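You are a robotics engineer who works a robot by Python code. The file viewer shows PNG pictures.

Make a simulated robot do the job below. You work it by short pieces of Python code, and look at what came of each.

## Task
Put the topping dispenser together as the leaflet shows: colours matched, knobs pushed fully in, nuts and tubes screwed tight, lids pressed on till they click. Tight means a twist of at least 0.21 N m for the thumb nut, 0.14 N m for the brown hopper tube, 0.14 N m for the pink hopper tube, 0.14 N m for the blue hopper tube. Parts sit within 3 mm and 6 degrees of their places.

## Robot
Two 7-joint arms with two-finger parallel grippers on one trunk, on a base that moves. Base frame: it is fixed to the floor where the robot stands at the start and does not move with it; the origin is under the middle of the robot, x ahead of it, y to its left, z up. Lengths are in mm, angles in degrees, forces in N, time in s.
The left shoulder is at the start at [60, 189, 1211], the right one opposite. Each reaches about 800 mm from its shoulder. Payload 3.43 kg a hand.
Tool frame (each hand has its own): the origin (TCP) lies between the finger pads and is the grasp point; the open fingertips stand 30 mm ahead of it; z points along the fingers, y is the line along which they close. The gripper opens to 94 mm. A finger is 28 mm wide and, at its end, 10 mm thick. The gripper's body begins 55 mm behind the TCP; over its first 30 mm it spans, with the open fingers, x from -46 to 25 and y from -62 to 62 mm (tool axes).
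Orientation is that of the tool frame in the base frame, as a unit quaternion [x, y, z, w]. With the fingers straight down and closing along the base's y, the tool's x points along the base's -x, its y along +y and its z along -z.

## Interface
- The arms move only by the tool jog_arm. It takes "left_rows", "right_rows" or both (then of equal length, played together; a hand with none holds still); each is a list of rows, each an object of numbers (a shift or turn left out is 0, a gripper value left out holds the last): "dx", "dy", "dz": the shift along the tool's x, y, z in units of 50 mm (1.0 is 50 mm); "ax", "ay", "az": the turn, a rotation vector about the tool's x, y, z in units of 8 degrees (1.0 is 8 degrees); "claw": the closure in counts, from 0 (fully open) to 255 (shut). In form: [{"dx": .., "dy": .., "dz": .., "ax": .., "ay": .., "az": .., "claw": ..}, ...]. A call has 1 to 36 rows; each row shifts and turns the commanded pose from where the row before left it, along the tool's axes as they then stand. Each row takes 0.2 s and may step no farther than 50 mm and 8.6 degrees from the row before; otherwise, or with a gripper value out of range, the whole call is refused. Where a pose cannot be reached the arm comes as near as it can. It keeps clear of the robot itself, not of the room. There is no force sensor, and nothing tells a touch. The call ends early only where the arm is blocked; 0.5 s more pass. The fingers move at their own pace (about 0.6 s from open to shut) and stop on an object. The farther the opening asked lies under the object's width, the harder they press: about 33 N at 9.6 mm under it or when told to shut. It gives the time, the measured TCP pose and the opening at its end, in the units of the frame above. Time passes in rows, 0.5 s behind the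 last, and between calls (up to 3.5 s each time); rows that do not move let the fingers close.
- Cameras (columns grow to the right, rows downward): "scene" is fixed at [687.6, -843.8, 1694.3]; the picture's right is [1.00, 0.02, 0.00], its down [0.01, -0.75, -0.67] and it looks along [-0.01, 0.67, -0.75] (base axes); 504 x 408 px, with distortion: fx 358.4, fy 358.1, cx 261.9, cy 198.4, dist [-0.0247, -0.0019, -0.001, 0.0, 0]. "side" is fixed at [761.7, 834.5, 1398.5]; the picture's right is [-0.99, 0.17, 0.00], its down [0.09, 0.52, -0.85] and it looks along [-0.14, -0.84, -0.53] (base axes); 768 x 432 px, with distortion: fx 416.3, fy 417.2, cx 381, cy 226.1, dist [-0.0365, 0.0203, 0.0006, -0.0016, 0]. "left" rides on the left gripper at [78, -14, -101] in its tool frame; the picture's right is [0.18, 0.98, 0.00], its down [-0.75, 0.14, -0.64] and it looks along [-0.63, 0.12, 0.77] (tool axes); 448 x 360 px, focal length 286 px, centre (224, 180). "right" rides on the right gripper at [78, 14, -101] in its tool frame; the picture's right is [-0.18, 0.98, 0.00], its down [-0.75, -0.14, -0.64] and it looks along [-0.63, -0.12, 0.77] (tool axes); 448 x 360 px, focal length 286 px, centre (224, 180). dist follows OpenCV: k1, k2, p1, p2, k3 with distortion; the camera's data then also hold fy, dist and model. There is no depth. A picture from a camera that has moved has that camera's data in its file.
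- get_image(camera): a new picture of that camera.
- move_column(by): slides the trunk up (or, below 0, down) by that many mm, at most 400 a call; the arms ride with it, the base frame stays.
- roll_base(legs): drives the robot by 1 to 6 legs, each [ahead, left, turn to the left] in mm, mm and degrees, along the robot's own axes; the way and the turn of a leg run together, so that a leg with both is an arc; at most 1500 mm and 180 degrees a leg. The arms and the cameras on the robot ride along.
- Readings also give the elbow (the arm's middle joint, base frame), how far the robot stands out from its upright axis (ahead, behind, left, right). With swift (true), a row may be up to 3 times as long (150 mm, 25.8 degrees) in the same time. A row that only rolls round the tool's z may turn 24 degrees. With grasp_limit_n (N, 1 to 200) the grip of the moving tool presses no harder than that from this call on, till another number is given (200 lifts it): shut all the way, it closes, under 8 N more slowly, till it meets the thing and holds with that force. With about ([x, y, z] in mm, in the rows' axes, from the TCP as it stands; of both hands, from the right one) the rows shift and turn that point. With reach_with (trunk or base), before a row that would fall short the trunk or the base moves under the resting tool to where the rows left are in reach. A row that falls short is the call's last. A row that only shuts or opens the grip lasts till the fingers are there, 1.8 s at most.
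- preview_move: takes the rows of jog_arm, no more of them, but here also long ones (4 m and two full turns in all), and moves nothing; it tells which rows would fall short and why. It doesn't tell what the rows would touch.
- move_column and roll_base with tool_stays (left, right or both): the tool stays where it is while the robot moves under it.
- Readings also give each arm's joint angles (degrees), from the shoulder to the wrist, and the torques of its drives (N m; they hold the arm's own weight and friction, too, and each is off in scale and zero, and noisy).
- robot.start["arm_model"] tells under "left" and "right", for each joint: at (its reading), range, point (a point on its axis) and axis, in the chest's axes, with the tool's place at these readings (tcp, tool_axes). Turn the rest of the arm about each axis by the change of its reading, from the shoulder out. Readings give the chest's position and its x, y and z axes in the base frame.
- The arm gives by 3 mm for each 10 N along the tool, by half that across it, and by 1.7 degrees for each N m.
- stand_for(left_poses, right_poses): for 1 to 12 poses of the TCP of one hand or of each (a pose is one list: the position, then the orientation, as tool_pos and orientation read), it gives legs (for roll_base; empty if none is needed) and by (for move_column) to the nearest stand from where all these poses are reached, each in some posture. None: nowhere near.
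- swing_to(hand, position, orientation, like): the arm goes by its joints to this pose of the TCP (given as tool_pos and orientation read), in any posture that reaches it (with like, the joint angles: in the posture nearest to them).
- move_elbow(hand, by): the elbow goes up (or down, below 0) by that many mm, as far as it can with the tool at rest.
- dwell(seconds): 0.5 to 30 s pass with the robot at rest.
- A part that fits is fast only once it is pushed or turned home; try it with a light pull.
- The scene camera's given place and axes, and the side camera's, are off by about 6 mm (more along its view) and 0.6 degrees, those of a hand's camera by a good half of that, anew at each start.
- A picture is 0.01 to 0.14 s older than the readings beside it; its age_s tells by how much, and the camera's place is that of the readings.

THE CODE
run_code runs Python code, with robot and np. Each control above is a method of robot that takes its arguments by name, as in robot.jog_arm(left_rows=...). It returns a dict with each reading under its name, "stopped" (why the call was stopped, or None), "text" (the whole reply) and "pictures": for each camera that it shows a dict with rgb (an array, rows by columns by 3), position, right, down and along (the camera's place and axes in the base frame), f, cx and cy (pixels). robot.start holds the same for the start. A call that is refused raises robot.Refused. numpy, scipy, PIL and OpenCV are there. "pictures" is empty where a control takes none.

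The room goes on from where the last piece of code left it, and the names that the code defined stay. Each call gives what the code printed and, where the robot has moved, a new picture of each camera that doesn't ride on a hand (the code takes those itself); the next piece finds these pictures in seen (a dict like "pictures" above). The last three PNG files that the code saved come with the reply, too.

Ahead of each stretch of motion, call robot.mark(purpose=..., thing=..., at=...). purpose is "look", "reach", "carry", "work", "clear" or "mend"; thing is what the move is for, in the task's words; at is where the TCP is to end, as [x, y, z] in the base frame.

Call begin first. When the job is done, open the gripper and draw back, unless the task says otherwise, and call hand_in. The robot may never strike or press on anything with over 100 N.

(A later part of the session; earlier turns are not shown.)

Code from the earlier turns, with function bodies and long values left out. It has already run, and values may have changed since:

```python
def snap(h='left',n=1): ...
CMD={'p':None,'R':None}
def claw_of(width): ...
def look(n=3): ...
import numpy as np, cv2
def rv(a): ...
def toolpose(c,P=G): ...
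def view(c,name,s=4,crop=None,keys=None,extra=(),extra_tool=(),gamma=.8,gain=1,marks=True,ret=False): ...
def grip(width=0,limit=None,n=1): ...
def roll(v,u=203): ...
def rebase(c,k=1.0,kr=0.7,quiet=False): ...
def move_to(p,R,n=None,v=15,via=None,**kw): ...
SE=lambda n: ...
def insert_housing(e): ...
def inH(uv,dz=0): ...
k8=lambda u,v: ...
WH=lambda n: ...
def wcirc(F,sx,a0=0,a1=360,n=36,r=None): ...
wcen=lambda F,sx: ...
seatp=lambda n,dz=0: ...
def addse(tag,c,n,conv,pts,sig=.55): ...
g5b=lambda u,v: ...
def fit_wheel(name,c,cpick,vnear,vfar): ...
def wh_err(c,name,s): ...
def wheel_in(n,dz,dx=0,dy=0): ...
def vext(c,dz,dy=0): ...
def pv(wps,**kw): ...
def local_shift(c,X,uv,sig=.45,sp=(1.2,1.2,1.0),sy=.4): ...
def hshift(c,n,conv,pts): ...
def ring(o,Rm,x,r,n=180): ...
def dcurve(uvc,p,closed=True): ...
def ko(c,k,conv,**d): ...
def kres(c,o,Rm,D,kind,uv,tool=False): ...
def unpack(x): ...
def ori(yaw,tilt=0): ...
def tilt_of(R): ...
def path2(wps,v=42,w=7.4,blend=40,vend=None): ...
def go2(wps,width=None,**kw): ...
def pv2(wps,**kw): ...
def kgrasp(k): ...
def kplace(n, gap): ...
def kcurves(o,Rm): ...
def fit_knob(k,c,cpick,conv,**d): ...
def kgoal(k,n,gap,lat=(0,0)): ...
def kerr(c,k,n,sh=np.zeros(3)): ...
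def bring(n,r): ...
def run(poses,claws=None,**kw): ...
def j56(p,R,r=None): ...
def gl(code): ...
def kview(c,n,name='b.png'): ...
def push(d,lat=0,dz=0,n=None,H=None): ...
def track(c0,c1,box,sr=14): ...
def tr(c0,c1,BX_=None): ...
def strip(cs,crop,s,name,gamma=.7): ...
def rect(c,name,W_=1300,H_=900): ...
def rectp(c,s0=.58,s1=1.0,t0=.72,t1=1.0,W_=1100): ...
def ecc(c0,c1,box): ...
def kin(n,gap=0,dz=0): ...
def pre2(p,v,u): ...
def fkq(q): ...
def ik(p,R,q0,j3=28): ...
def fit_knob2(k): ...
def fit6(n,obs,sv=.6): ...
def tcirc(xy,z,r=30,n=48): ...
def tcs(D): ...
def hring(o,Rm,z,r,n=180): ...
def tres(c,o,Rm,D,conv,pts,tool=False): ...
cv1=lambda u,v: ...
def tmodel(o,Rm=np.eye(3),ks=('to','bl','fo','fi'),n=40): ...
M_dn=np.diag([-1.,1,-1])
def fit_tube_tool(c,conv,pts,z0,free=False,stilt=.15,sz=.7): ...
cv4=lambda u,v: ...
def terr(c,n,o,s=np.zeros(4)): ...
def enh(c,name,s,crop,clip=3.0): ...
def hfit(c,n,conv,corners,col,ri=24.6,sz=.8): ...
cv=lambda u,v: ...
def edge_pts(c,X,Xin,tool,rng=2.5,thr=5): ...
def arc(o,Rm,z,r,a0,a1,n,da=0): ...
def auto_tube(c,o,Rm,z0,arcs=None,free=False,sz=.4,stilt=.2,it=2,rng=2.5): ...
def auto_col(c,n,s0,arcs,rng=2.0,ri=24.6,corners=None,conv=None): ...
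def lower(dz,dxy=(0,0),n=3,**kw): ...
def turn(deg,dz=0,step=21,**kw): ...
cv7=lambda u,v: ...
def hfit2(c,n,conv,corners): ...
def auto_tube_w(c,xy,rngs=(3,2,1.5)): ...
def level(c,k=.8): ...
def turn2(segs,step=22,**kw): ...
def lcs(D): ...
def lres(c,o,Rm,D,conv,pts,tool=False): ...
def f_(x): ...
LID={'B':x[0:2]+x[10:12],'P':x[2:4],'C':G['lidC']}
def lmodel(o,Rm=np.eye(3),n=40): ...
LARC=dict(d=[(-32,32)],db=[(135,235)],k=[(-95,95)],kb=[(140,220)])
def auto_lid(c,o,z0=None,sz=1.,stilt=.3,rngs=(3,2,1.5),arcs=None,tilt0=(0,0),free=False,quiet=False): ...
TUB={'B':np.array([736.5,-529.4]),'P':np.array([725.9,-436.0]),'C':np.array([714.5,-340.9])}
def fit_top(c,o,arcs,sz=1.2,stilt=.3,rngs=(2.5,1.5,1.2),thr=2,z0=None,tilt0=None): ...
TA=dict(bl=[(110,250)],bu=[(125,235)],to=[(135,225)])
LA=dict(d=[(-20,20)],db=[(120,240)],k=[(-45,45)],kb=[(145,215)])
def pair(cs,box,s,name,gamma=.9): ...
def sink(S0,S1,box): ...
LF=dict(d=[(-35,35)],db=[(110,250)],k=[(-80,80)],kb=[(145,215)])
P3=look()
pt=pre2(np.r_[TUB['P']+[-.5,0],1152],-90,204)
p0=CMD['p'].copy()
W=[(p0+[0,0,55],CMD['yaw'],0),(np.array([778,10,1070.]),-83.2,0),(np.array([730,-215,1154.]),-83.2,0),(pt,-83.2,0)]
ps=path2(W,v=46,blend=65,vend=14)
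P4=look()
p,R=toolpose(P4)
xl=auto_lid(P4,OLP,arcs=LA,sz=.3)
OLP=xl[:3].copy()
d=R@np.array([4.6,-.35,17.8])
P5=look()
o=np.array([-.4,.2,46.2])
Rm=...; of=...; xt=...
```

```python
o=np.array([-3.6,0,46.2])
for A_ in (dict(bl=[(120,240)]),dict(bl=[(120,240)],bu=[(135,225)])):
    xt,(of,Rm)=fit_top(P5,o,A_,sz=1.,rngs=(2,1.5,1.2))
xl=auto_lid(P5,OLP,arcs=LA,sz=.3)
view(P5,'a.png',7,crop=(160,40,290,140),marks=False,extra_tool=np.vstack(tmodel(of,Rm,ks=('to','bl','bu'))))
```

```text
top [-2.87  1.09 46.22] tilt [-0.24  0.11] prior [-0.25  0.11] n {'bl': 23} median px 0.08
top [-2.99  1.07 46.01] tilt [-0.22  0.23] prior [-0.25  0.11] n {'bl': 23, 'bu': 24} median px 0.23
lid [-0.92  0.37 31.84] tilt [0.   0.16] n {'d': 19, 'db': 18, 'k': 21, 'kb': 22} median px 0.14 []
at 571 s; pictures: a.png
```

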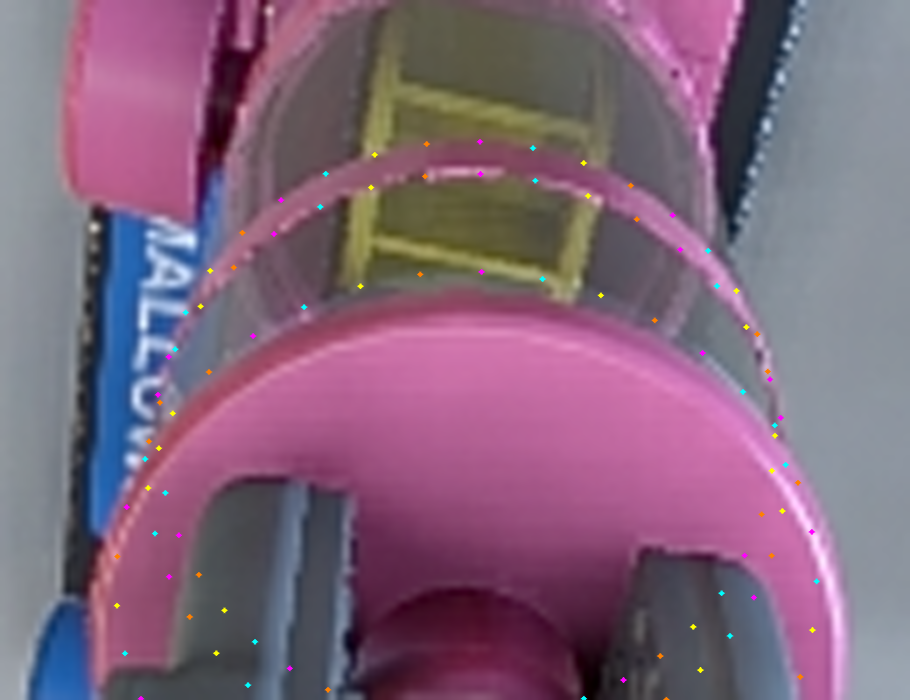

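```python
d=CMD['R']@np.array([-1.65,.55,0])
move_to(CMD['p']+[d[0],d[1],-5.5],CMD['R'],n=5,via=[CMD['p']+[d[0],d[1],-1.0]])
P6=look(); S6p=snap('side',6); C6p=snap('scene',6)
for x0_ in (-2,-1,0):
    xt,(of,Rm)=fit_top(P6,np.array([x0_,.4,40.7]),dict(bl=[(125,235)],bu=[(140,220)]),sz=.5)
print('lid in hand',ecc(P5,P6,(205,172,245,188)))
xt,(of,Rm)=fit_top(P6,np.array([-1,.4,40.7]),dict(bl=[(125,235)],bu=[(140,220)]),sz=.5)
view(P6,'a.png',7,crop=(160,40,290,140),marks=False,extra_tool=np.vstack(tmodel(of,Rm,ks=('to','bl','bu'))))
```

```text
t 571.9 cmd [ 726.41 -436.81 1128.69] -83.41 | read-cmd [-2.31  1.01  0.91] fk-cmd [-0.95  0.83  1.26] rot [-0.16  0.38  0.05] [-0.26  0.4   0.06] w 20.4
    q [32.7, 33.8, 22.5, 72.7, 0.4, 51.0, -35.3] tau [-0.07, -15.78, -10.5, -4.46, 0.06, -0.11, -0.03] chest [217.3, -54.5, 1287.0]
view 222 cam in cmd frame [  80.24  -12.13 -101.47]
top [-0.97  0.59 40.63] tilt [-0.27  0.25] prior [-0.27  0.12] n {'bl': 22, 'bu': 24} median px 0.27
top [-0.97  0.6  40.63] tilt [-0.27  0.26] prior [-0.27  0.12] n {'bl': 21, 'bu': 25} median px 0.26
top [-0.97  0.6  40.63] tilt [-0.27  0.25] prior [-0.27  0.12] n {'bl': 20, 'bu': 24} median px 0.27
lid in hand (0.03, -0.05, 0.99)
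top [-0.97  0.6  40.63] tilt [-0.27  0.26] prior [-0.27  0.12] n {'bl': 21, 'bu': 25} median px 0.26
at 572 s; pictures: scene, side, a.png
```

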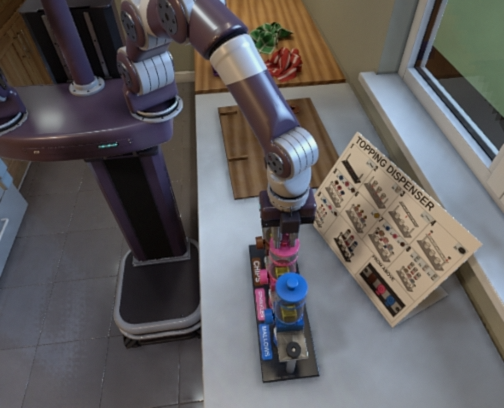

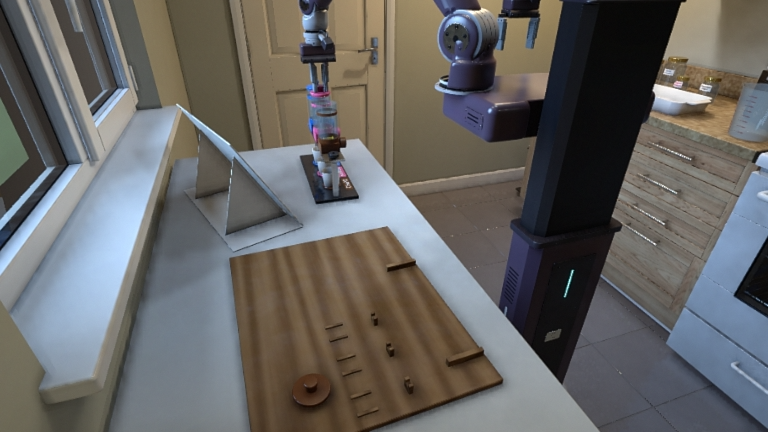

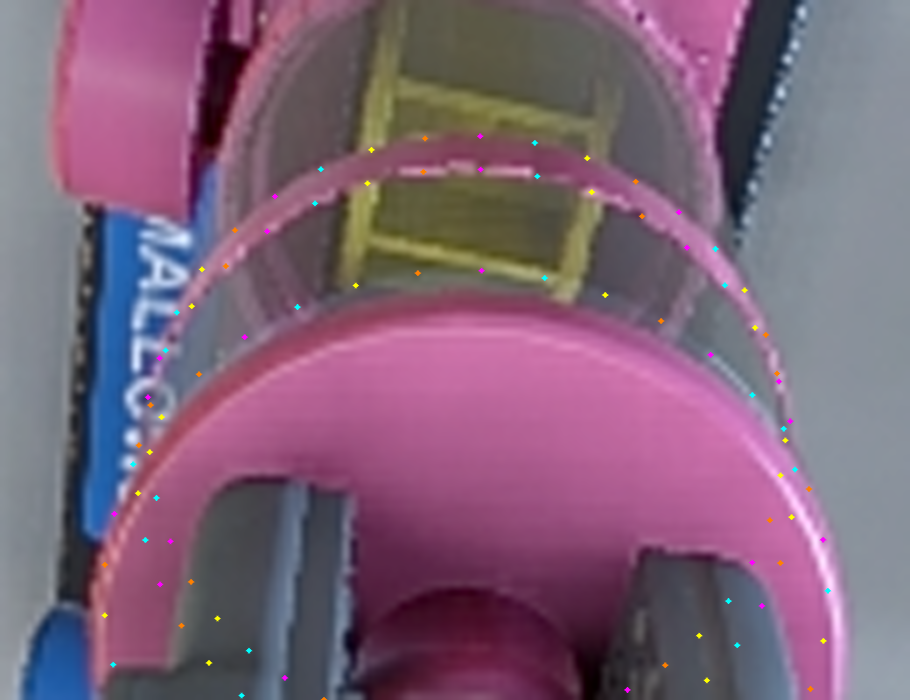

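```python
robot.mark(purpose='work',thing='pink lid',at=[725.4,-436.,1123.])
r=lower(18.4,n=8)
P7=look(); S7p=snap('side',6); C7p=snap('scene',6)
BH=(300,46,334,64)
print('hand',ecc(S6p,S7p,BH),'=> mm',ecc(S6p,S7p,BH)[1]/(417.2/1310*.96))
xt,(of,Rm)=fit_top(P7,np.array([-.9,.4,35.5]),dict(bl=[(125,235)],bu=[(140,220)]),sz=1.5)
xl=auto_lid(P7,OLP,arcs=LA,sz=.3)
print('lid in hand',ecc(P6,P7,(205,172,245,188)))
view(P7,'a.png',7,crop=(160,40,290,140),marks=False,extra_tool=np.vstack(tmodel(of,Rm,ks=('to','bl','bu'))))
pair([S6p,S7p],(295,55,345,125),12,'b.png')
```

```text
t 573.7 cmd z 1110.3 dev [-1.45  2.41 13.88] tau [-0.32, -2.12, -1.36, 0.83, 0.38, -0.27, -0.06] w 20.4
view 225 cam in cmd frame [  82.57  -14.74 -114.98]
hand (0.44, 1.98, 0.962) => mm 6.476210450623203
top [-1.02 -0.08 34.62] tilt [0.17 0.85] prior [0.16 0.66] n {'bl': 23, 'bu': 25} median px 0.28
lid [-1.08 -0.01 31.7 ] tilt [0.03 0.37] n {'d': 17, 'db': 20, 'k': 21, 'kb': 22} median px 0.2 []
lid in hand (-0.08, 0.08, 0.984)
at 574 s; pictures: scene, side, a.png, b.png
```

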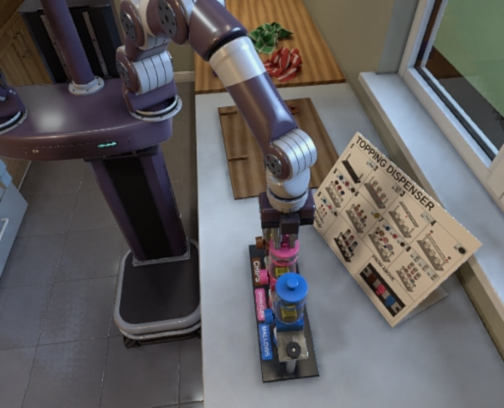

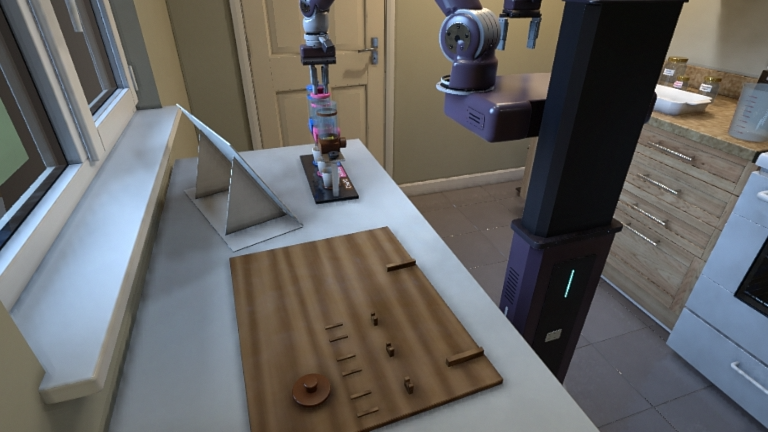

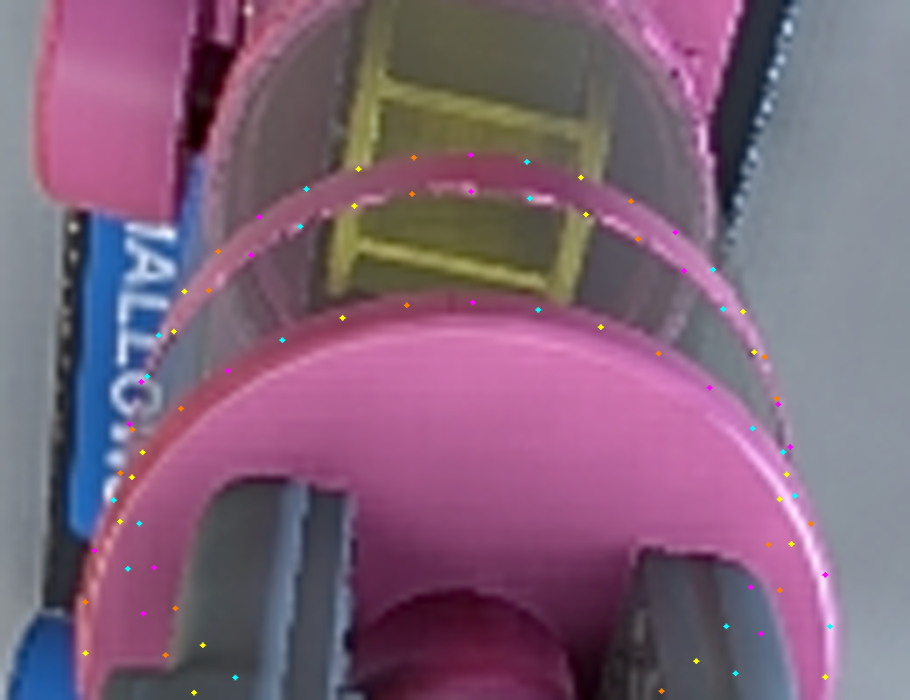

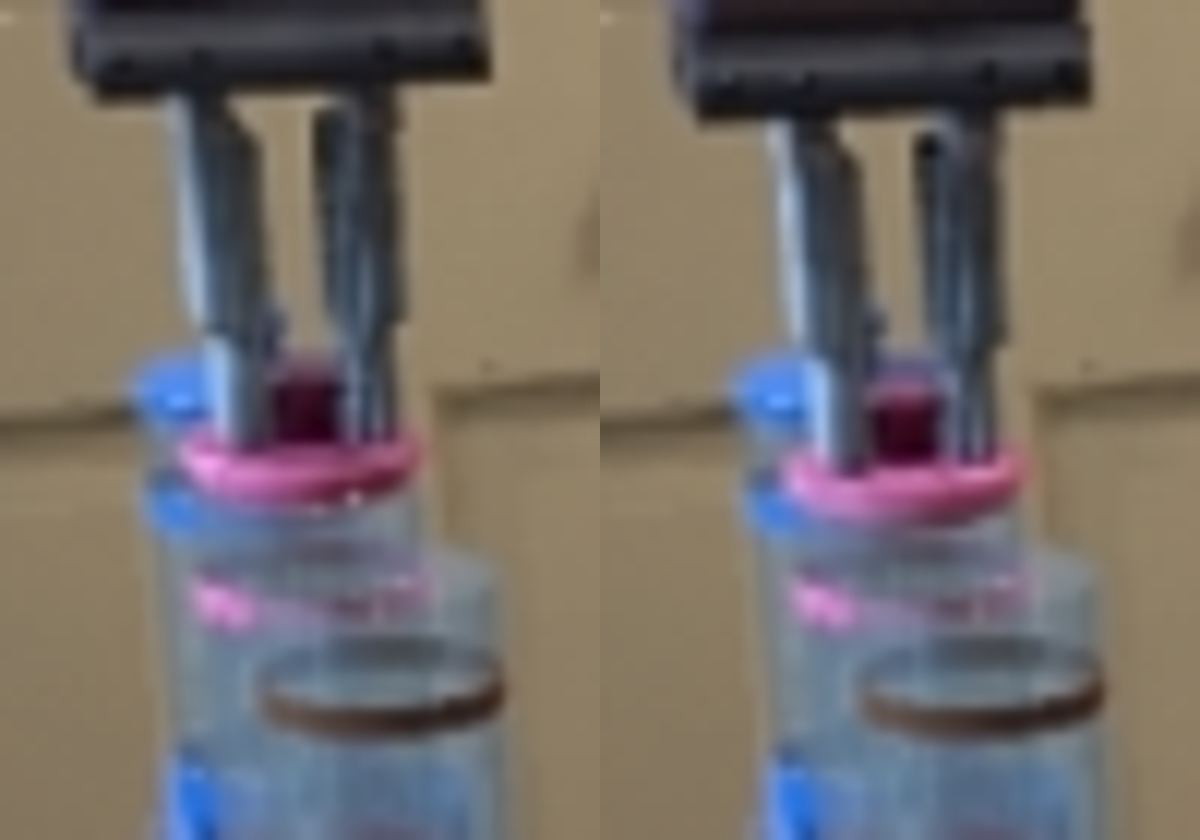

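```python
robot.mark(purpose='work',thing='pink lid',at=[725.4,-436.,1126.5])
r=lower(-16.5,n=4)
P8=look(); S8p=snap('side',6); C8p=snap('scene',6)
print('hand',ecc(S7p,S8p,BH),'band side',ecc(S7p,S8p,(309,100,333,110)))
xt,(of,Rm)=fit_top(P8,np.array([-.9,.2,35.5]),dict(bl=[(125,235)],bu=[(140,220)]),sz=1.5)
print('lid in hand',ecc(P7,P8,(205,172,245,188)),'band 7->8',ecc(P7,P8,(180,57,275,80)),'band 6->8',ecc(P6,P8,(180,55,275,78)))
view(P8,'a.png',7,crop=(160,40,290,140),marks=False,extra_tool=np.vstack(tmodel(of,Rm,ks=('to','bl','bu'))))
pair([S7p,S8p],(295,55,345,125),12,'b.png')
```

```text
t 575.0 cmd z 1126.8 dev [-1.02  1.59  1.14] tau [-0.02, -16.09, -11.1, -4.85, 0.09, -0.01, -0.04] w 20.4
view 228 cam in cmd frame [  80.57  -14.1  -101.28]
hand (-0.53, -1.18, 0.981) band side (0.04, -0.57, 0.976)
top [-0.94 -0.14 34.81] tilt [-0.27  0.19] prior [-0.27  0.05] n {'bl': 24, 'bu': 25} median px 0.23
lid in hand (-0.01, 0.25, 0.984) band 7->8 (0.5, 0.69, 0.923) band 6->8 (-1.05, 1.95, 0.853)
at 575 s; pictures: scene, side, a.png, b.png
```

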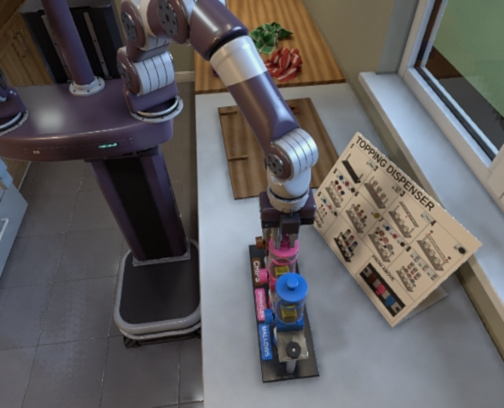

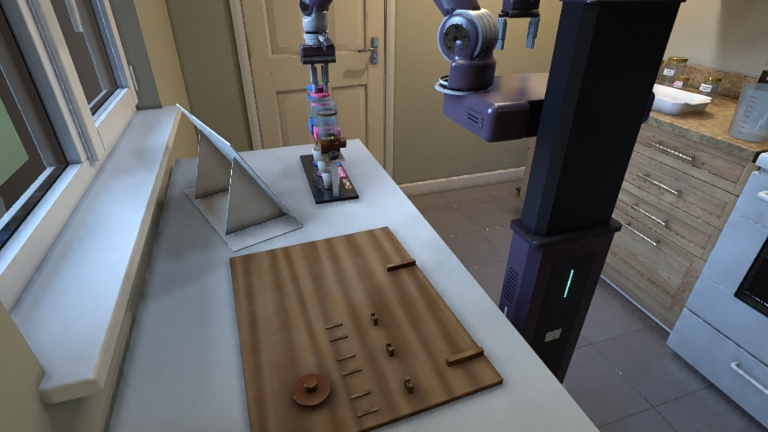

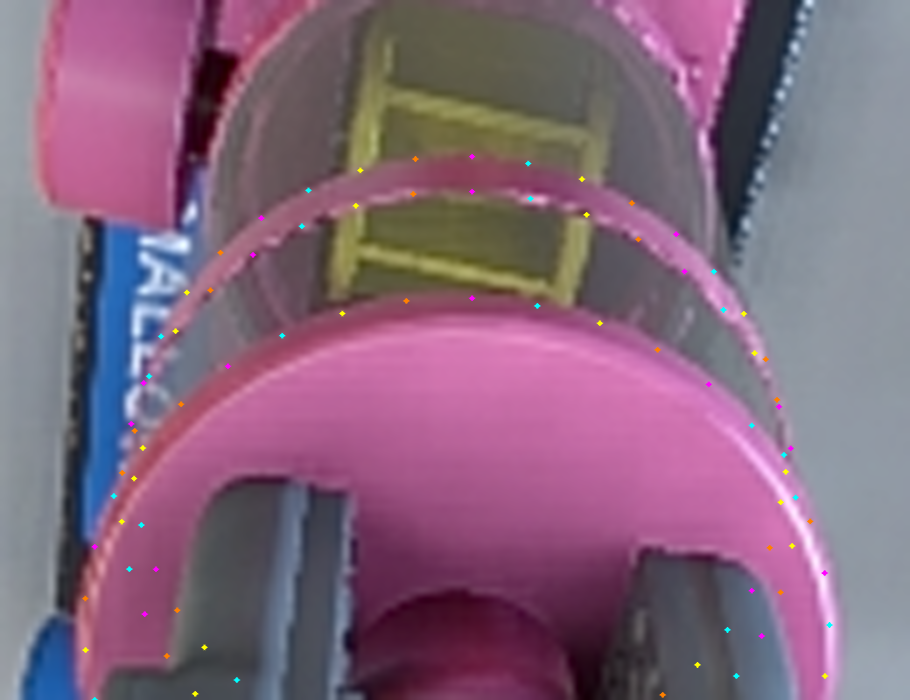

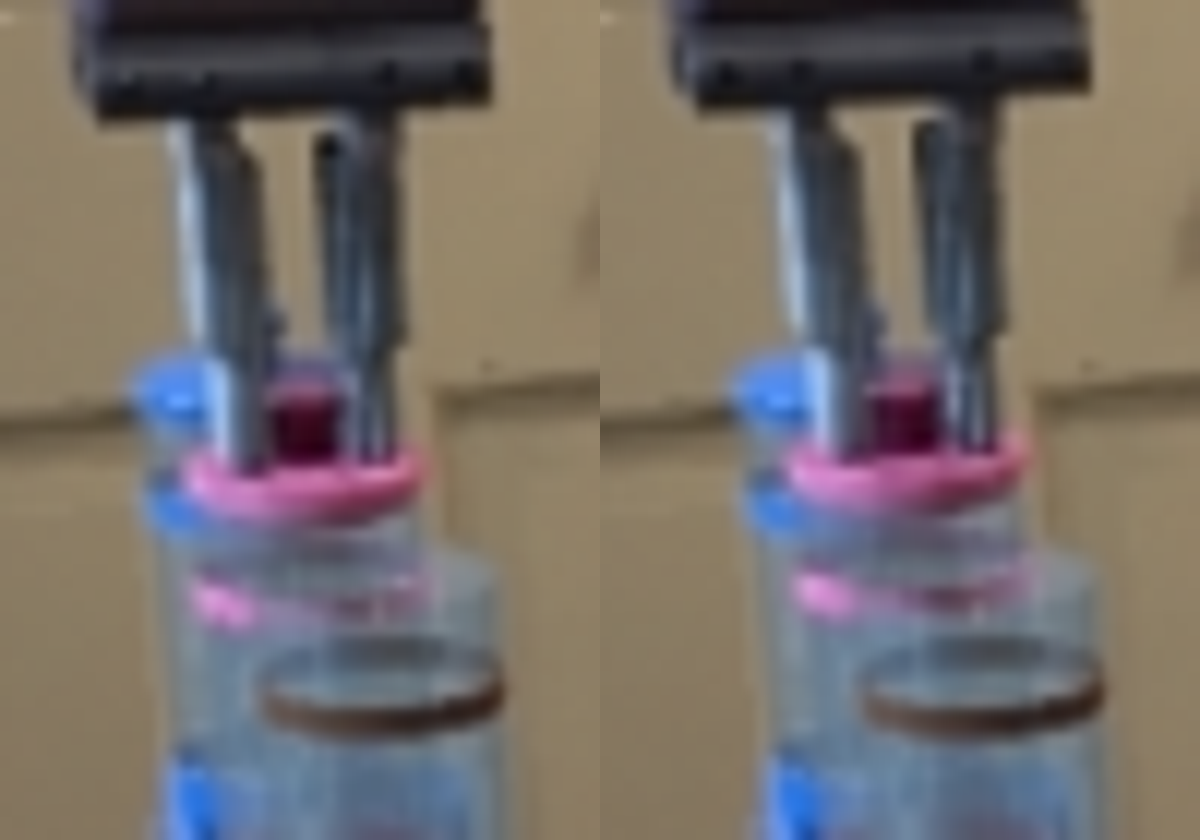

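```python
robot.mark(purpose='work',thing='pink lid',at=[725.4,-436.,1122.5])
r=lower(5.0,n=3)
robot.mark(purpose='clear',thing='pink lid',at=[725.4,-436.,1153.])
p0=CMD['p'].copy(); R0c=CMD['R'].copy()
run([(p0+[0,0,.6],R0c),(p0+[0,0,1.2],R0c),(p0+[0,0,2],R0c),(p0+[0,0,9],R0c),(p0+[0,0,22],R0c),(p0+[0,0,31],R0c)],[claw_of(38)]+[None]*5)
P9=look(); S9p=snap('side',6); C9p=snap('scene',6)
p,R=toolpose(P9); o=R.T@(np.r_[TUB['P'],1092.1]-p); print(o)
xl=auto_lid(P9,np.array([-.9,0,62]),arcs=LF,sz=1.5,stilt=1.5,rngs=(4,2,1.5)); print(p+R@xl[:3])
xt,(of,Rm)=fit_top(P9,xl[:3]+[0,0,3.4],dict(bl=[(125,235)],bu=[(140,220)]),sz=1.5)
view(P9,'a.png',4,crop=(130,0,320,220),marks=False,extra_tool=np.vstack(tmodel(of,Rm,ks=('bl','bu'))+lmodel(xl[:3],rv([xl[3],xl[4],0])@M_dn)))
pair([S6p,S9p],(295,55,355,165),8,'b.png'); pair([C6p,C9p],(252,235,317,335),9,'c.png')
print('band side',ecc(S6p,S9p,(309,100,333,110)),'knob scene',ecc(C6p,C9p,(256,266,274,286)))
```

```text
t 575.6 cmd z 1121.8 dev [-0.45  1.08  3.39] tau [0.35, -14.3, -9.73, -4.06, 0.07, -0.31, -0.09] w 20.4
t 577.5 cmd [ 726.41 -436.81 1152.79] -83.41 | read-cmd [-0.71  1.01  0.11] fk-cmd [-0.41  1.45  2.18] rot [-0.24  0.46 -0.11] [-0.22  0.35 -0.02] w 38.3
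    q [32.7, 32.0, 21.1, 72.7, 0.3, 54.2, -35.3] tau [0.03, -15.11, -10.69, -4.58, 0.06, -0.01, -0.07] chest [217.7, -54.1, 1287.7]
view 231 cam in cmd frame [  81.07  -13.24 -101.68]
[-0.85  0.27 61.37]
lid [-0.56 -0.31 60.91] tilt [-0.23  0.89] n {'d': 22, 'db': 18, 'k': 21, 'kb': 22} median px 0.1 []
[ 725.29 -435.78 1092.57]
top [-0.6  -0.17 64.  ] tilt [-0.25  0.24] prior [-0.27  0.12] n {'bl': 24, 'bu': 24} median px 0.24
band side (0.23, 0.03, 0.994) knob scene (-0.14, -0.1, 0.981)
at 578 s; pictures: scene, side, a.png, b.png, c.png
```

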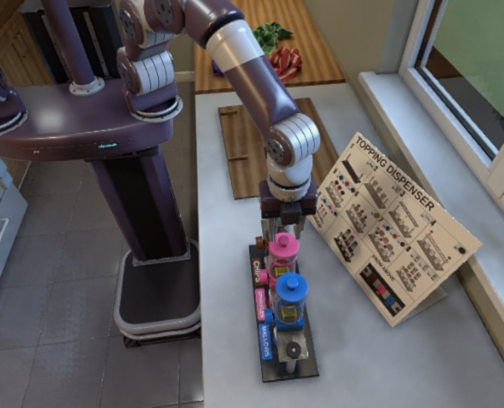

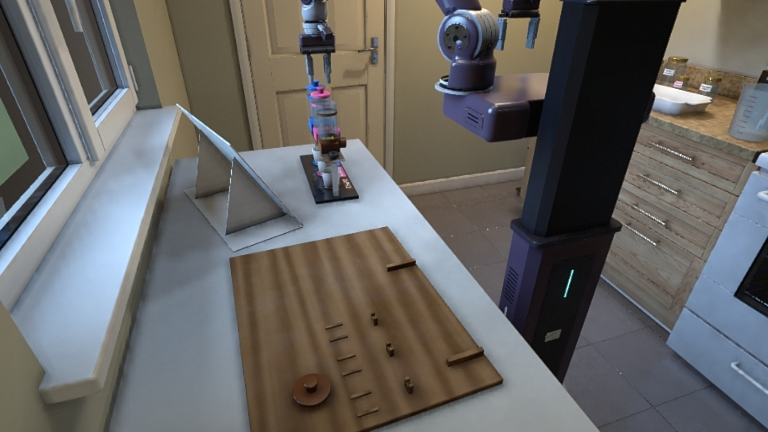

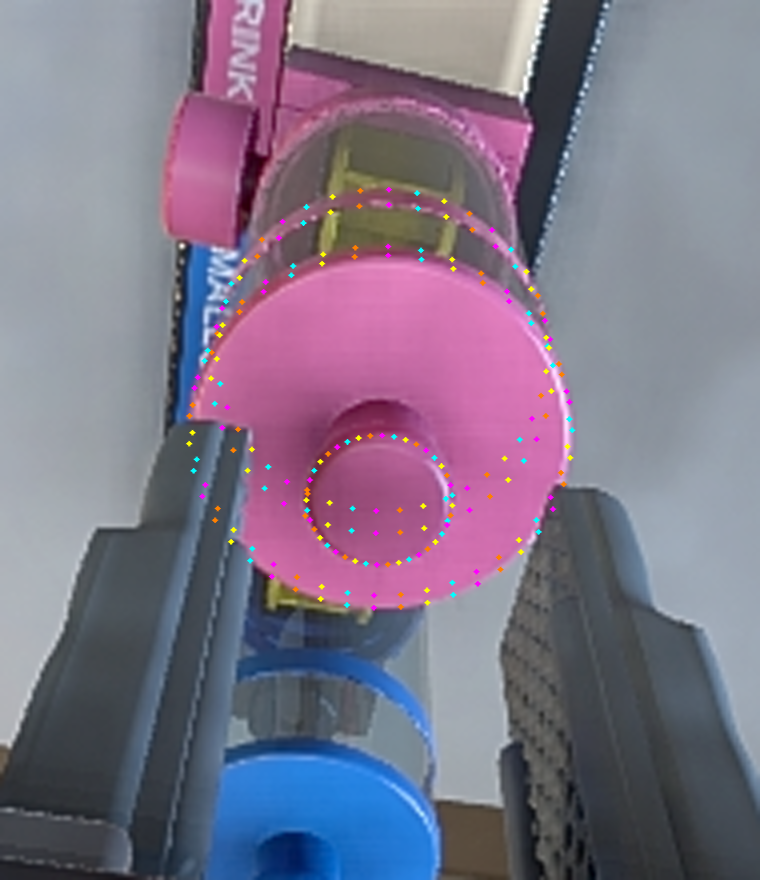

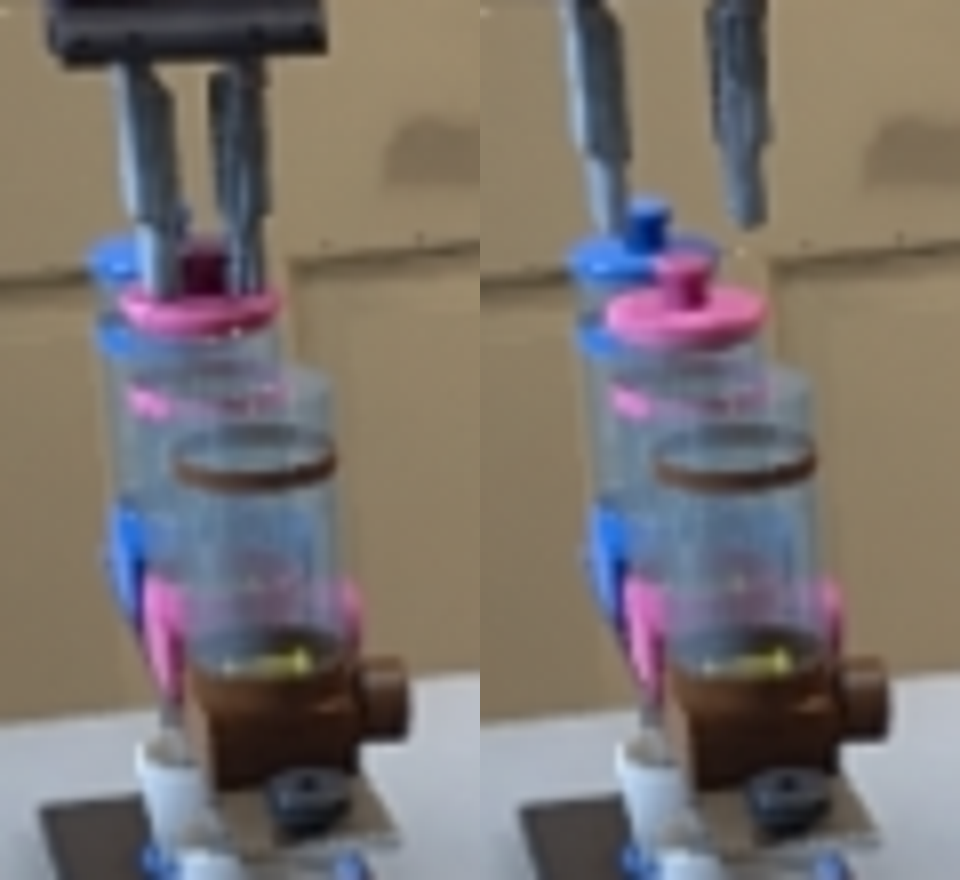

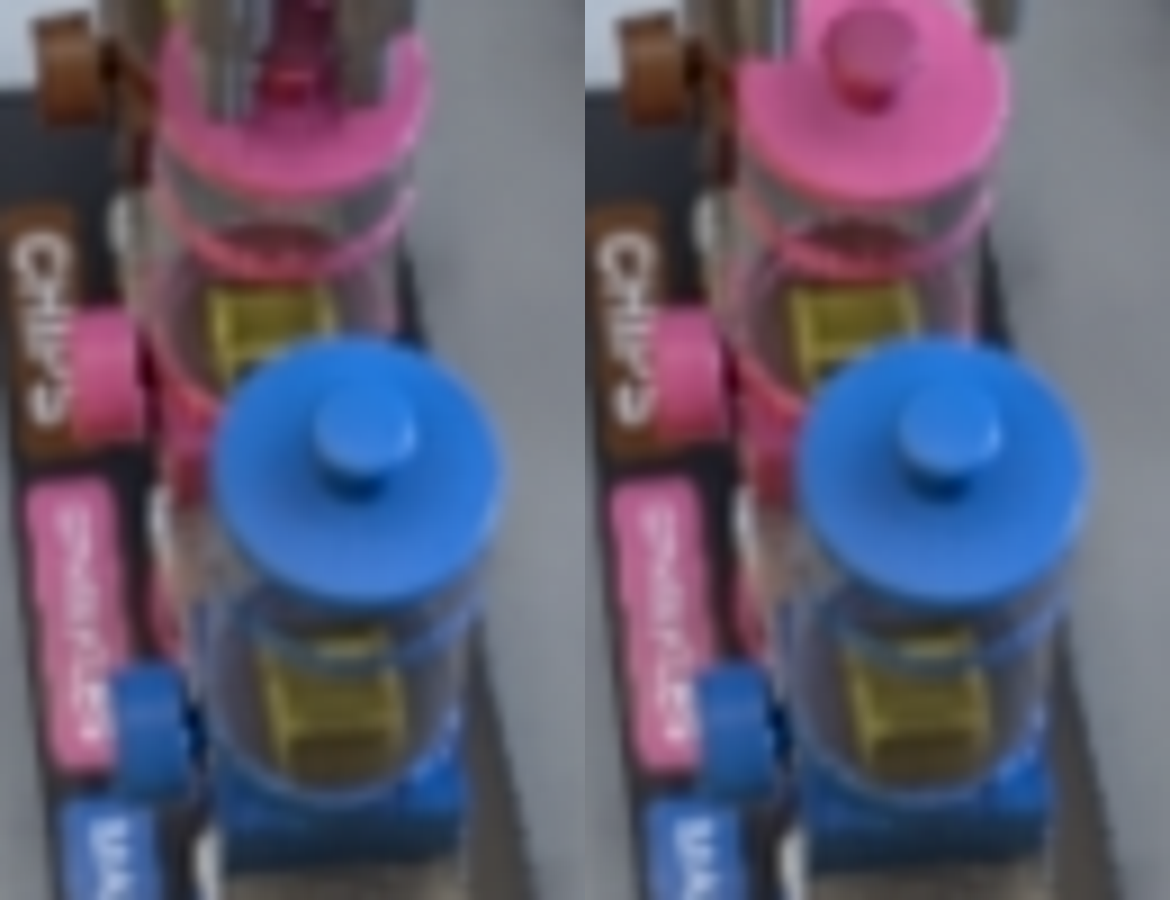

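```python
tgt=np.r_[LID['C']+[0,-2],908.]
robot.mark(purpose='reach',thing='brown lid',at=[797.3,402.8,874.])
roll(68,205)
W=[(np.array([712,-170,1150.]),-83.2,0),(np.array([757,120,1065.]),-83.2,0),(np.array([795,386,960.]),-83.2,0),(tgt,-83.2,0)]
ps=path2(W,v=46,blend=70,vend=12)
for p,R in ps[::2]: print(p.round(0),j56(p,R))
pvr=pv2(W,v=46,blend=70,vend=12); print(pvr)
assert 'every row' in pvr[1]
go2(W,v=46,blend=70,vend=12)
Q1=look(); p,R=toolpose(Q1); print(p,R[:,2])
o=R.T@(np.r_[LID['C'],842.5]-p); print(o)
xl=auto_lid(Q1,o,arcs=LF,sz=1.,stilt=.3,rngs=(6,3,2,1.5)); print(p+R@xl[:3])
view(Q1,'a.png',5,crop=(150,20,310,180),marks=False,extra_tool=np.vstack(lmodel(xl[:3],rv([xl[3],xl[4],0])@M_dn)))
```

```text
t 579.6 rolled [-155.1, -0.5, 0.2] base uv [203.3   69.82] -80.8 cmd [ 701.41 -280.85 1152.79] -83.19 zread 1154.0 1154.5794704011087 w 38.3
[ 703. -265. 1152.] j1 34.0 radius 461 wrist z 170 lean out 0.0 lean along 0.1
[ 711. -189. 1149.] j1 42.1 radius 415 wrist z 167 lean out -0.0 lean along 0.1
[ 723. -101. 1130.] j1 53.7 radius 377 wrist z 148 lean out -0.0 lean along 0.1
[ 736.  -15. 1104.] j1 67.0 radius 360 wrist z 122 lean out -0.0 lean along 0.1
[ 749.   71. 1079.] j1 80.8 radius 363 wrist z 97 lean out -0.1 lean along 0.1
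[ 762.  156. 1050.] j1 93.6 radius 385 wrist z 68 lean out -0.1 lean along 0.0
[ 774.  240. 1018.] j1 104.4 radius 423 wrist z 35 lean out -0.1 lean along 0.0
[786. 324. 985.] j1 113.1 radius 473 wrist z 2 lean out -0.1 lean along 0.0
[796. 390. 942.] j1 118.7 radius 519 wrist z -41 lean out -0.1 lean along 0.0
[797. 401. 908.] j1 119.5 radius 527 wrist z -74 lean out -0.1 lean along 0.0
(19, 'every row is in reach')
t 584.3 cmd [797.28 400.84 908.  ] -83.20 | read-cmd [ 0.02  0.26 -2.1 ] fk-cmd [-2.06  0.79 -1.  ] rot [-0.26  0.23 -0.07] [-0.23  0.21  0.02] w 38.3
    q [119.6, 76.4, 16.6, 42.6, 0.0, 44.6, -122.0] tau [-0.15, -19.41, -10.19, -3.86, 0.0, -0.11, -0.02] chest [191.6, 101.5, 1287.4]
view 234 cam in cmd frame [ 79.3 -15.  -99.4]
[796.18 401.4  906.29] [-0. -0. -1.]
[ 1.52  1.51 63.78]
lid [ 2.26  1.72 64.51] tilt [0.02 0.28] n {'d': 21, 'db': 19, 'k': 21, 'kb': 22} median px 0.1 []
[797.4  403.59 841.76]
at 584 s; pictures: scene, side, a.png
```

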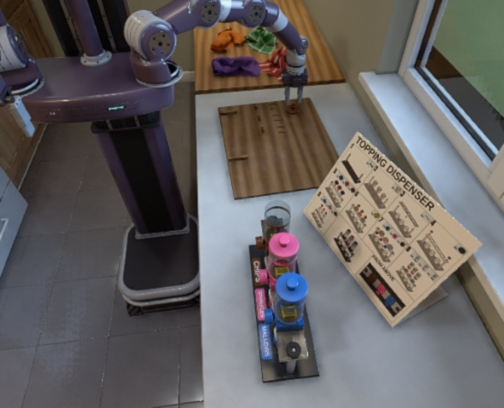

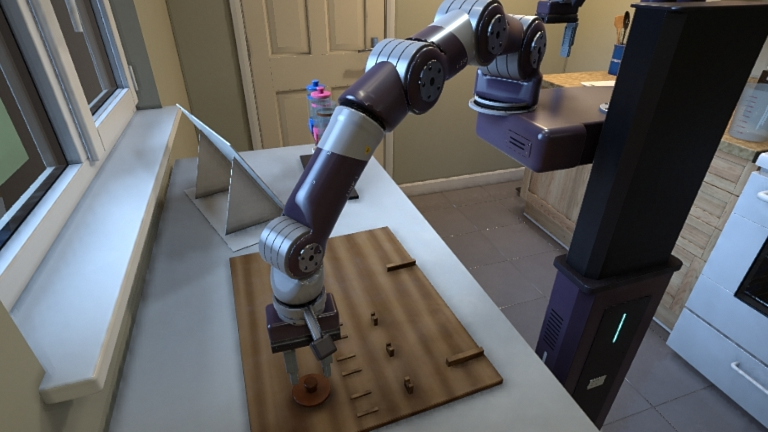

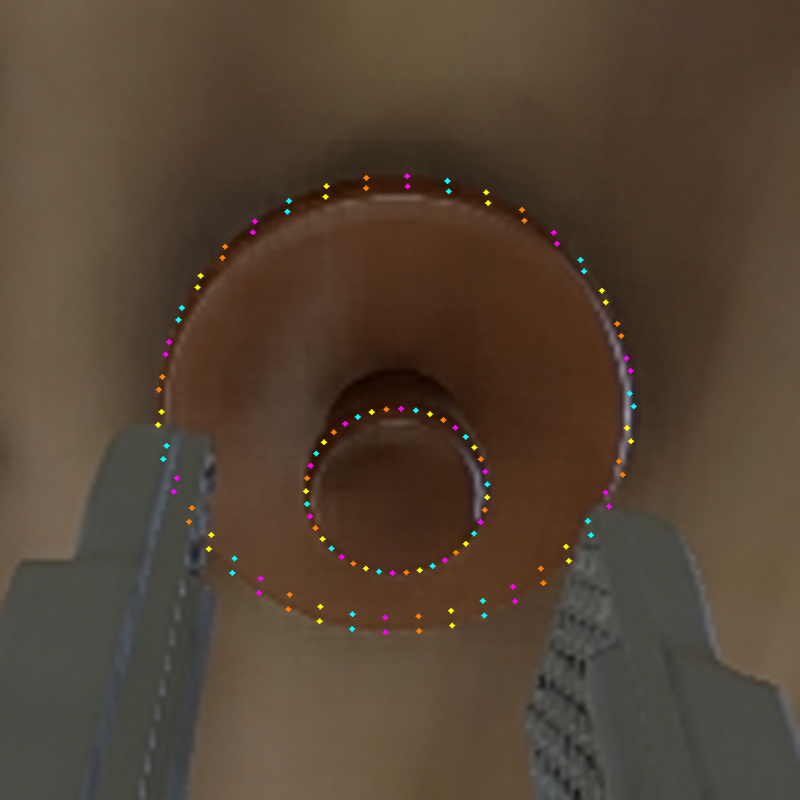

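```python
d=R@np.array([1.9,1.4,32.9])
robot.mark(purpose='reach',thing='brown lid',at=[float(v_) for v_ in CMD['p']+d])
move_to(CMD['p']+d,level(Q1,.5)@CMD['R'],v=14)
Q2=look()
xl=auto_lid(Q2,np.array([0,0,31.6]),arcs=LARC,sz=1.,rngs=(4,2,1.5))
view(Q2,'a.png',4,crop=(130,70,330,230),marks=False,extra_tool=np.vstack(lmodel(xl[:3],rv([xl[3],xl[4],0])@M_dn)),gamma=.6)
```

```text
t 585.5 cmd [798.34 402.76 875.09] -83.20 | read-cmd [-1.34 -1.16 -1.39] fk-cmd [-2.21  0.81 -0.5 ] rot [-0.37  0.33 -0.07] [-0.34  0.29  0.12] w 38.1
    q [119.7, 84.7, 13.4, 36.5, 0.0, 45.6, -122.0] tau [-0.53, -18.87, -9.53, -3.75, 0.06, -0.2, -0.01] chest [191.2, 101.3, 1287.4]
view 235 cam in cmd frame [  78.76  -14.14 -100.  ]
lid [ 1.12  0.54 31.93] tilt [-0.07  0.28] n {'d': 22, 'db': 22, 'k': 22, 'kb': 22} median px 0.14 []
at 586 s; pictures: scene, side, a.png
```

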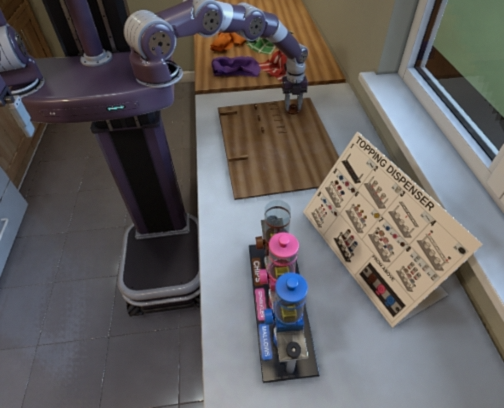

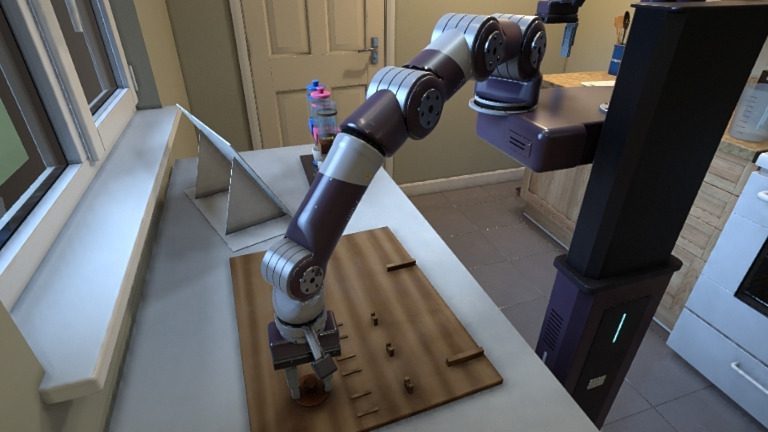

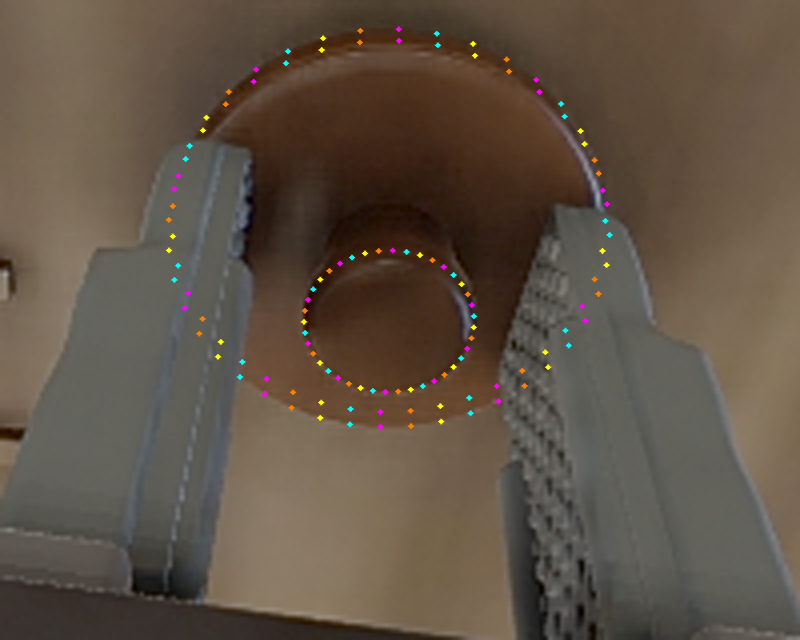

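```python
grip(0,25)
Q3=look()
xl=auto_lid(Q3,xl[:3]*[1,0,1],arcs=LA,sz=.5); OLC=xl[:3].copy()
view(Q3,'a.png',4,crop=(130,70,330,230),marks=False,extra_tool=np.vstack(lmodel(xl[:3],rv([xl[3],xl[4],0])@M_dn)),gamma=.6)
rebase(Q3,[.8,.8,0],.5)
pt=pre2(np.r_[TUB['C']+[-.3,1.],1152],-5,203.5); print(pt)
p0=CMD['p'].copy()
W=[(p0+[0,0,55],CMD['yaw'],0),(np.array([752,110,1060.]),-83.2,0),(np.array([716,-150,1152.]),-83.2,0),(pt,-83.2,0)]
ps=path2(W,v=46,blend=65,vend=14)
for p,R in ps[::2]: print(p.round(0),j56(p,R))
print(pv2(W,v=46,blend=65,vend=14))
```

```text
t 586.6 cmd [798.34 402.76 875.09] -83.20 | read-cmd [-1.34 -1.36 -1.29] fk-cmd [-2.3  -0.31 -0.96] rot [-0.28  0.25 -0.07] [-0.27  0.33  0.04] w 20.5
    q [119.6, 84.6, 13.5, 36.7, -0.1, 45.4, -121.9] tau [-0.25, -17.24, -9.35, -3.69, -0.04, 0.04, 0.0] chest [191.1, 101.1, 1287.4]
view 236 cam in cmd frame [  78.75  -14.84 -101.1 ]
lid [ 0.72  0.11 31.91] tilt [0.04 0.25] n {'d': 16, 'db': 20, 'k': 21, 'kb': 9} median px 0.15 []
rebase [-1.63 -0.54 -0.69] [-0.26  0.24 -0.02]
[ 702.17 -266.15 1152.  ]
[797. 402. 891.] j1 119.5 radius 526 wrist z -91 lean out -0.0 lean along 0.1
[791. 360. 948.] j1 116.2 radius 496 wrist z -34 lean out 0.0 lean along 0.1
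[778. 279. 985.] j1 108.5 radius 442 wrist z 3 lean out 0.0 lean along 0.1
[ 765.  197. 1021.] j1 98.9 radius 398 wrist z 39 lean out 0.0 lean along 0.1
[ 753.  114. 1057.] j1 87.2 radius 369 wrist z 75 lean out 0.0 lean along 0.1
[ 741.   30. 1088.] j1 73.9 radius 357 wrist z 106 lean out 0.1 lean along 0.1
[ 729.  -54. 1118.] j1 60.4 radius 366 wrist z 136 lean out 0.1 lean along 0.0
[ 718. -140. 1145.] j1 48.0 radius 394 wrist z 162 lean out 0.1 lean along 0.0
[ 707. -225. 1152.] j1 37.8 radius 438 wrist z 169 lean out 0.1 lean along 0.0
[ 702. -266. 1152.] j1 33.7 radius 463 wrist z 169 lean out 0.1 lean along 0.0
(19, 'every row is in reach')
at 587 s; pictures: scene, side, a.png
```

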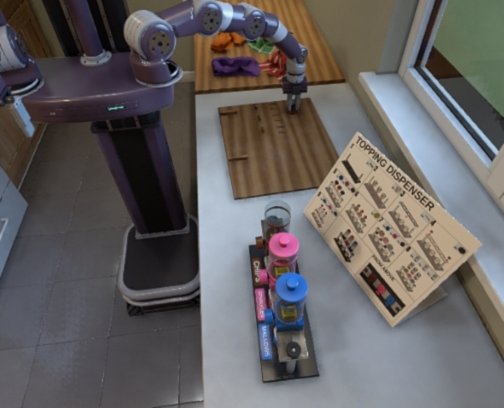

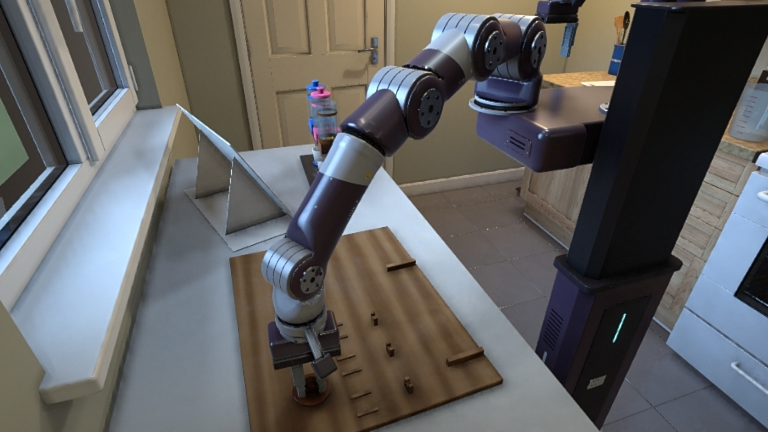

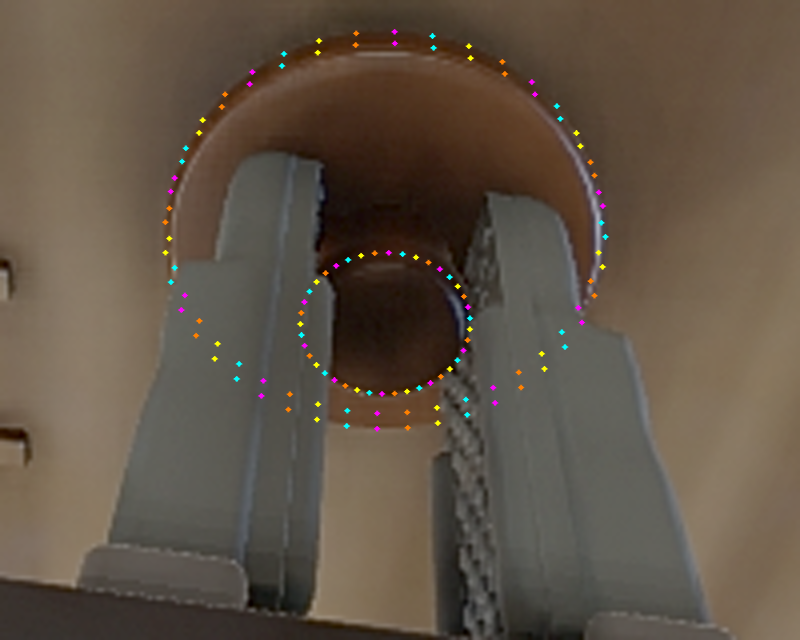

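```python
robot.mark(purpose='carry',thing='brown lid',at=[714.3,-340.5,1152.])
go2(W,v=46,blend=65,vend=14)
roll(-5,203.5)
Q4=look(); p,R=toolpose(Q4); print(p,R[:,2])
o=R.T@(np.r_[TUB['C'],1088.3]-p); print(o)
xl=auto_lid(Q4,OLC,arcs=LA,sz=.3)
for dx_ in (-3,-1.5,0,1.5,3):
    xt,(of,Rm)=fit_top(Q4,o+[dx_,0,0],TA)
xt,(of,Rm)=fit_top(Q4,o,TA)
view(Q4,'a.png',7,crop=(160,20,290,130),marks=False,extra_tool=np.vstack(tmodel(of,Rm,ks=('to','bl','bu'))))
view(Q4,'b.png',3,crop=(100,0,350,220),marks=False)
```

```text
t 591.6 cmd [ 702.17 -266.15 1152.  ] -83.20 | read-cmd [ 1.23 -0.35 -0.7 ] fk-cmd [0.61 1.25 0.66] rot [-0.18  0.31 -0.07] [-0.22  0.26  0.05] w 20.5
    q [34.1, 29.8, 22.6, 75.1, 0.4, 52.5, -36.7] tau [-0.24, -14.74, -10.63, -4.68, -0.01, 0.03, 0.0] chest [191.7, 99.6, 1287.5]
t 593.3 rolled [74.7, 0.1, -0.1] base uv [205.58  -6.39] -80.9 cmd [ 714.84 -339.9  1152.  ] -83.30 zread 1151.3 1152.4188287703223 w 20.5
view 237 cam in cmd frame [  77.65  -13.07 -100.6 ]
[ 714.96 -340.11 1151.56] [-0. -0. -1.]
[-0.6  -0.25 63.27]
lid [ 0.62 -0.02 31.92] tilt [0.06 0.26] n {'d': 18, 'db': 19, 'k': 21, 'kb': 22} median px 0.2 []
top [-3.05 -0.49 63.25] tilt [-0.25  0.07] prior [-0.27  0.12] n {'bl': 15, 'bu': 16, 'to': 14} median px 0.35
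top [-2.18  0.81 62.78] tilt [-0.27  0.21] prior [-0.27  0.12] n {'bl': 20, 'bu': 13, 'to': 21} median px 0.31
top [ 0.09  0.81 62.84] tilt [-0.19  0.26] prior [-0.27  0.12] n {'bl': 25, 'bu': 21, 'to': 25} median px 0.26
top [ 0.12  0.77 62.74] tilt [-0.18  0.27] prior [-0.27  0.12] n {'bl': 25, 'bu': 23, 'to': 25} median px 0.27
top [ 2.14  0.02 63.43] tilt [-0.29 -0.04] prior [-0.27  0.12] n {'bl': 14, 'bu': 23, 'to': 18} median px 0.29
top [ 0.09  0.81 62.84] tilt [-0.19  0.26] prior [-0.27  0.12] n {'bl': 25, 'bu': 21, 'to': 25} median px 0.26
at 593 s; pictures: scene, side, a.png, b.png
```

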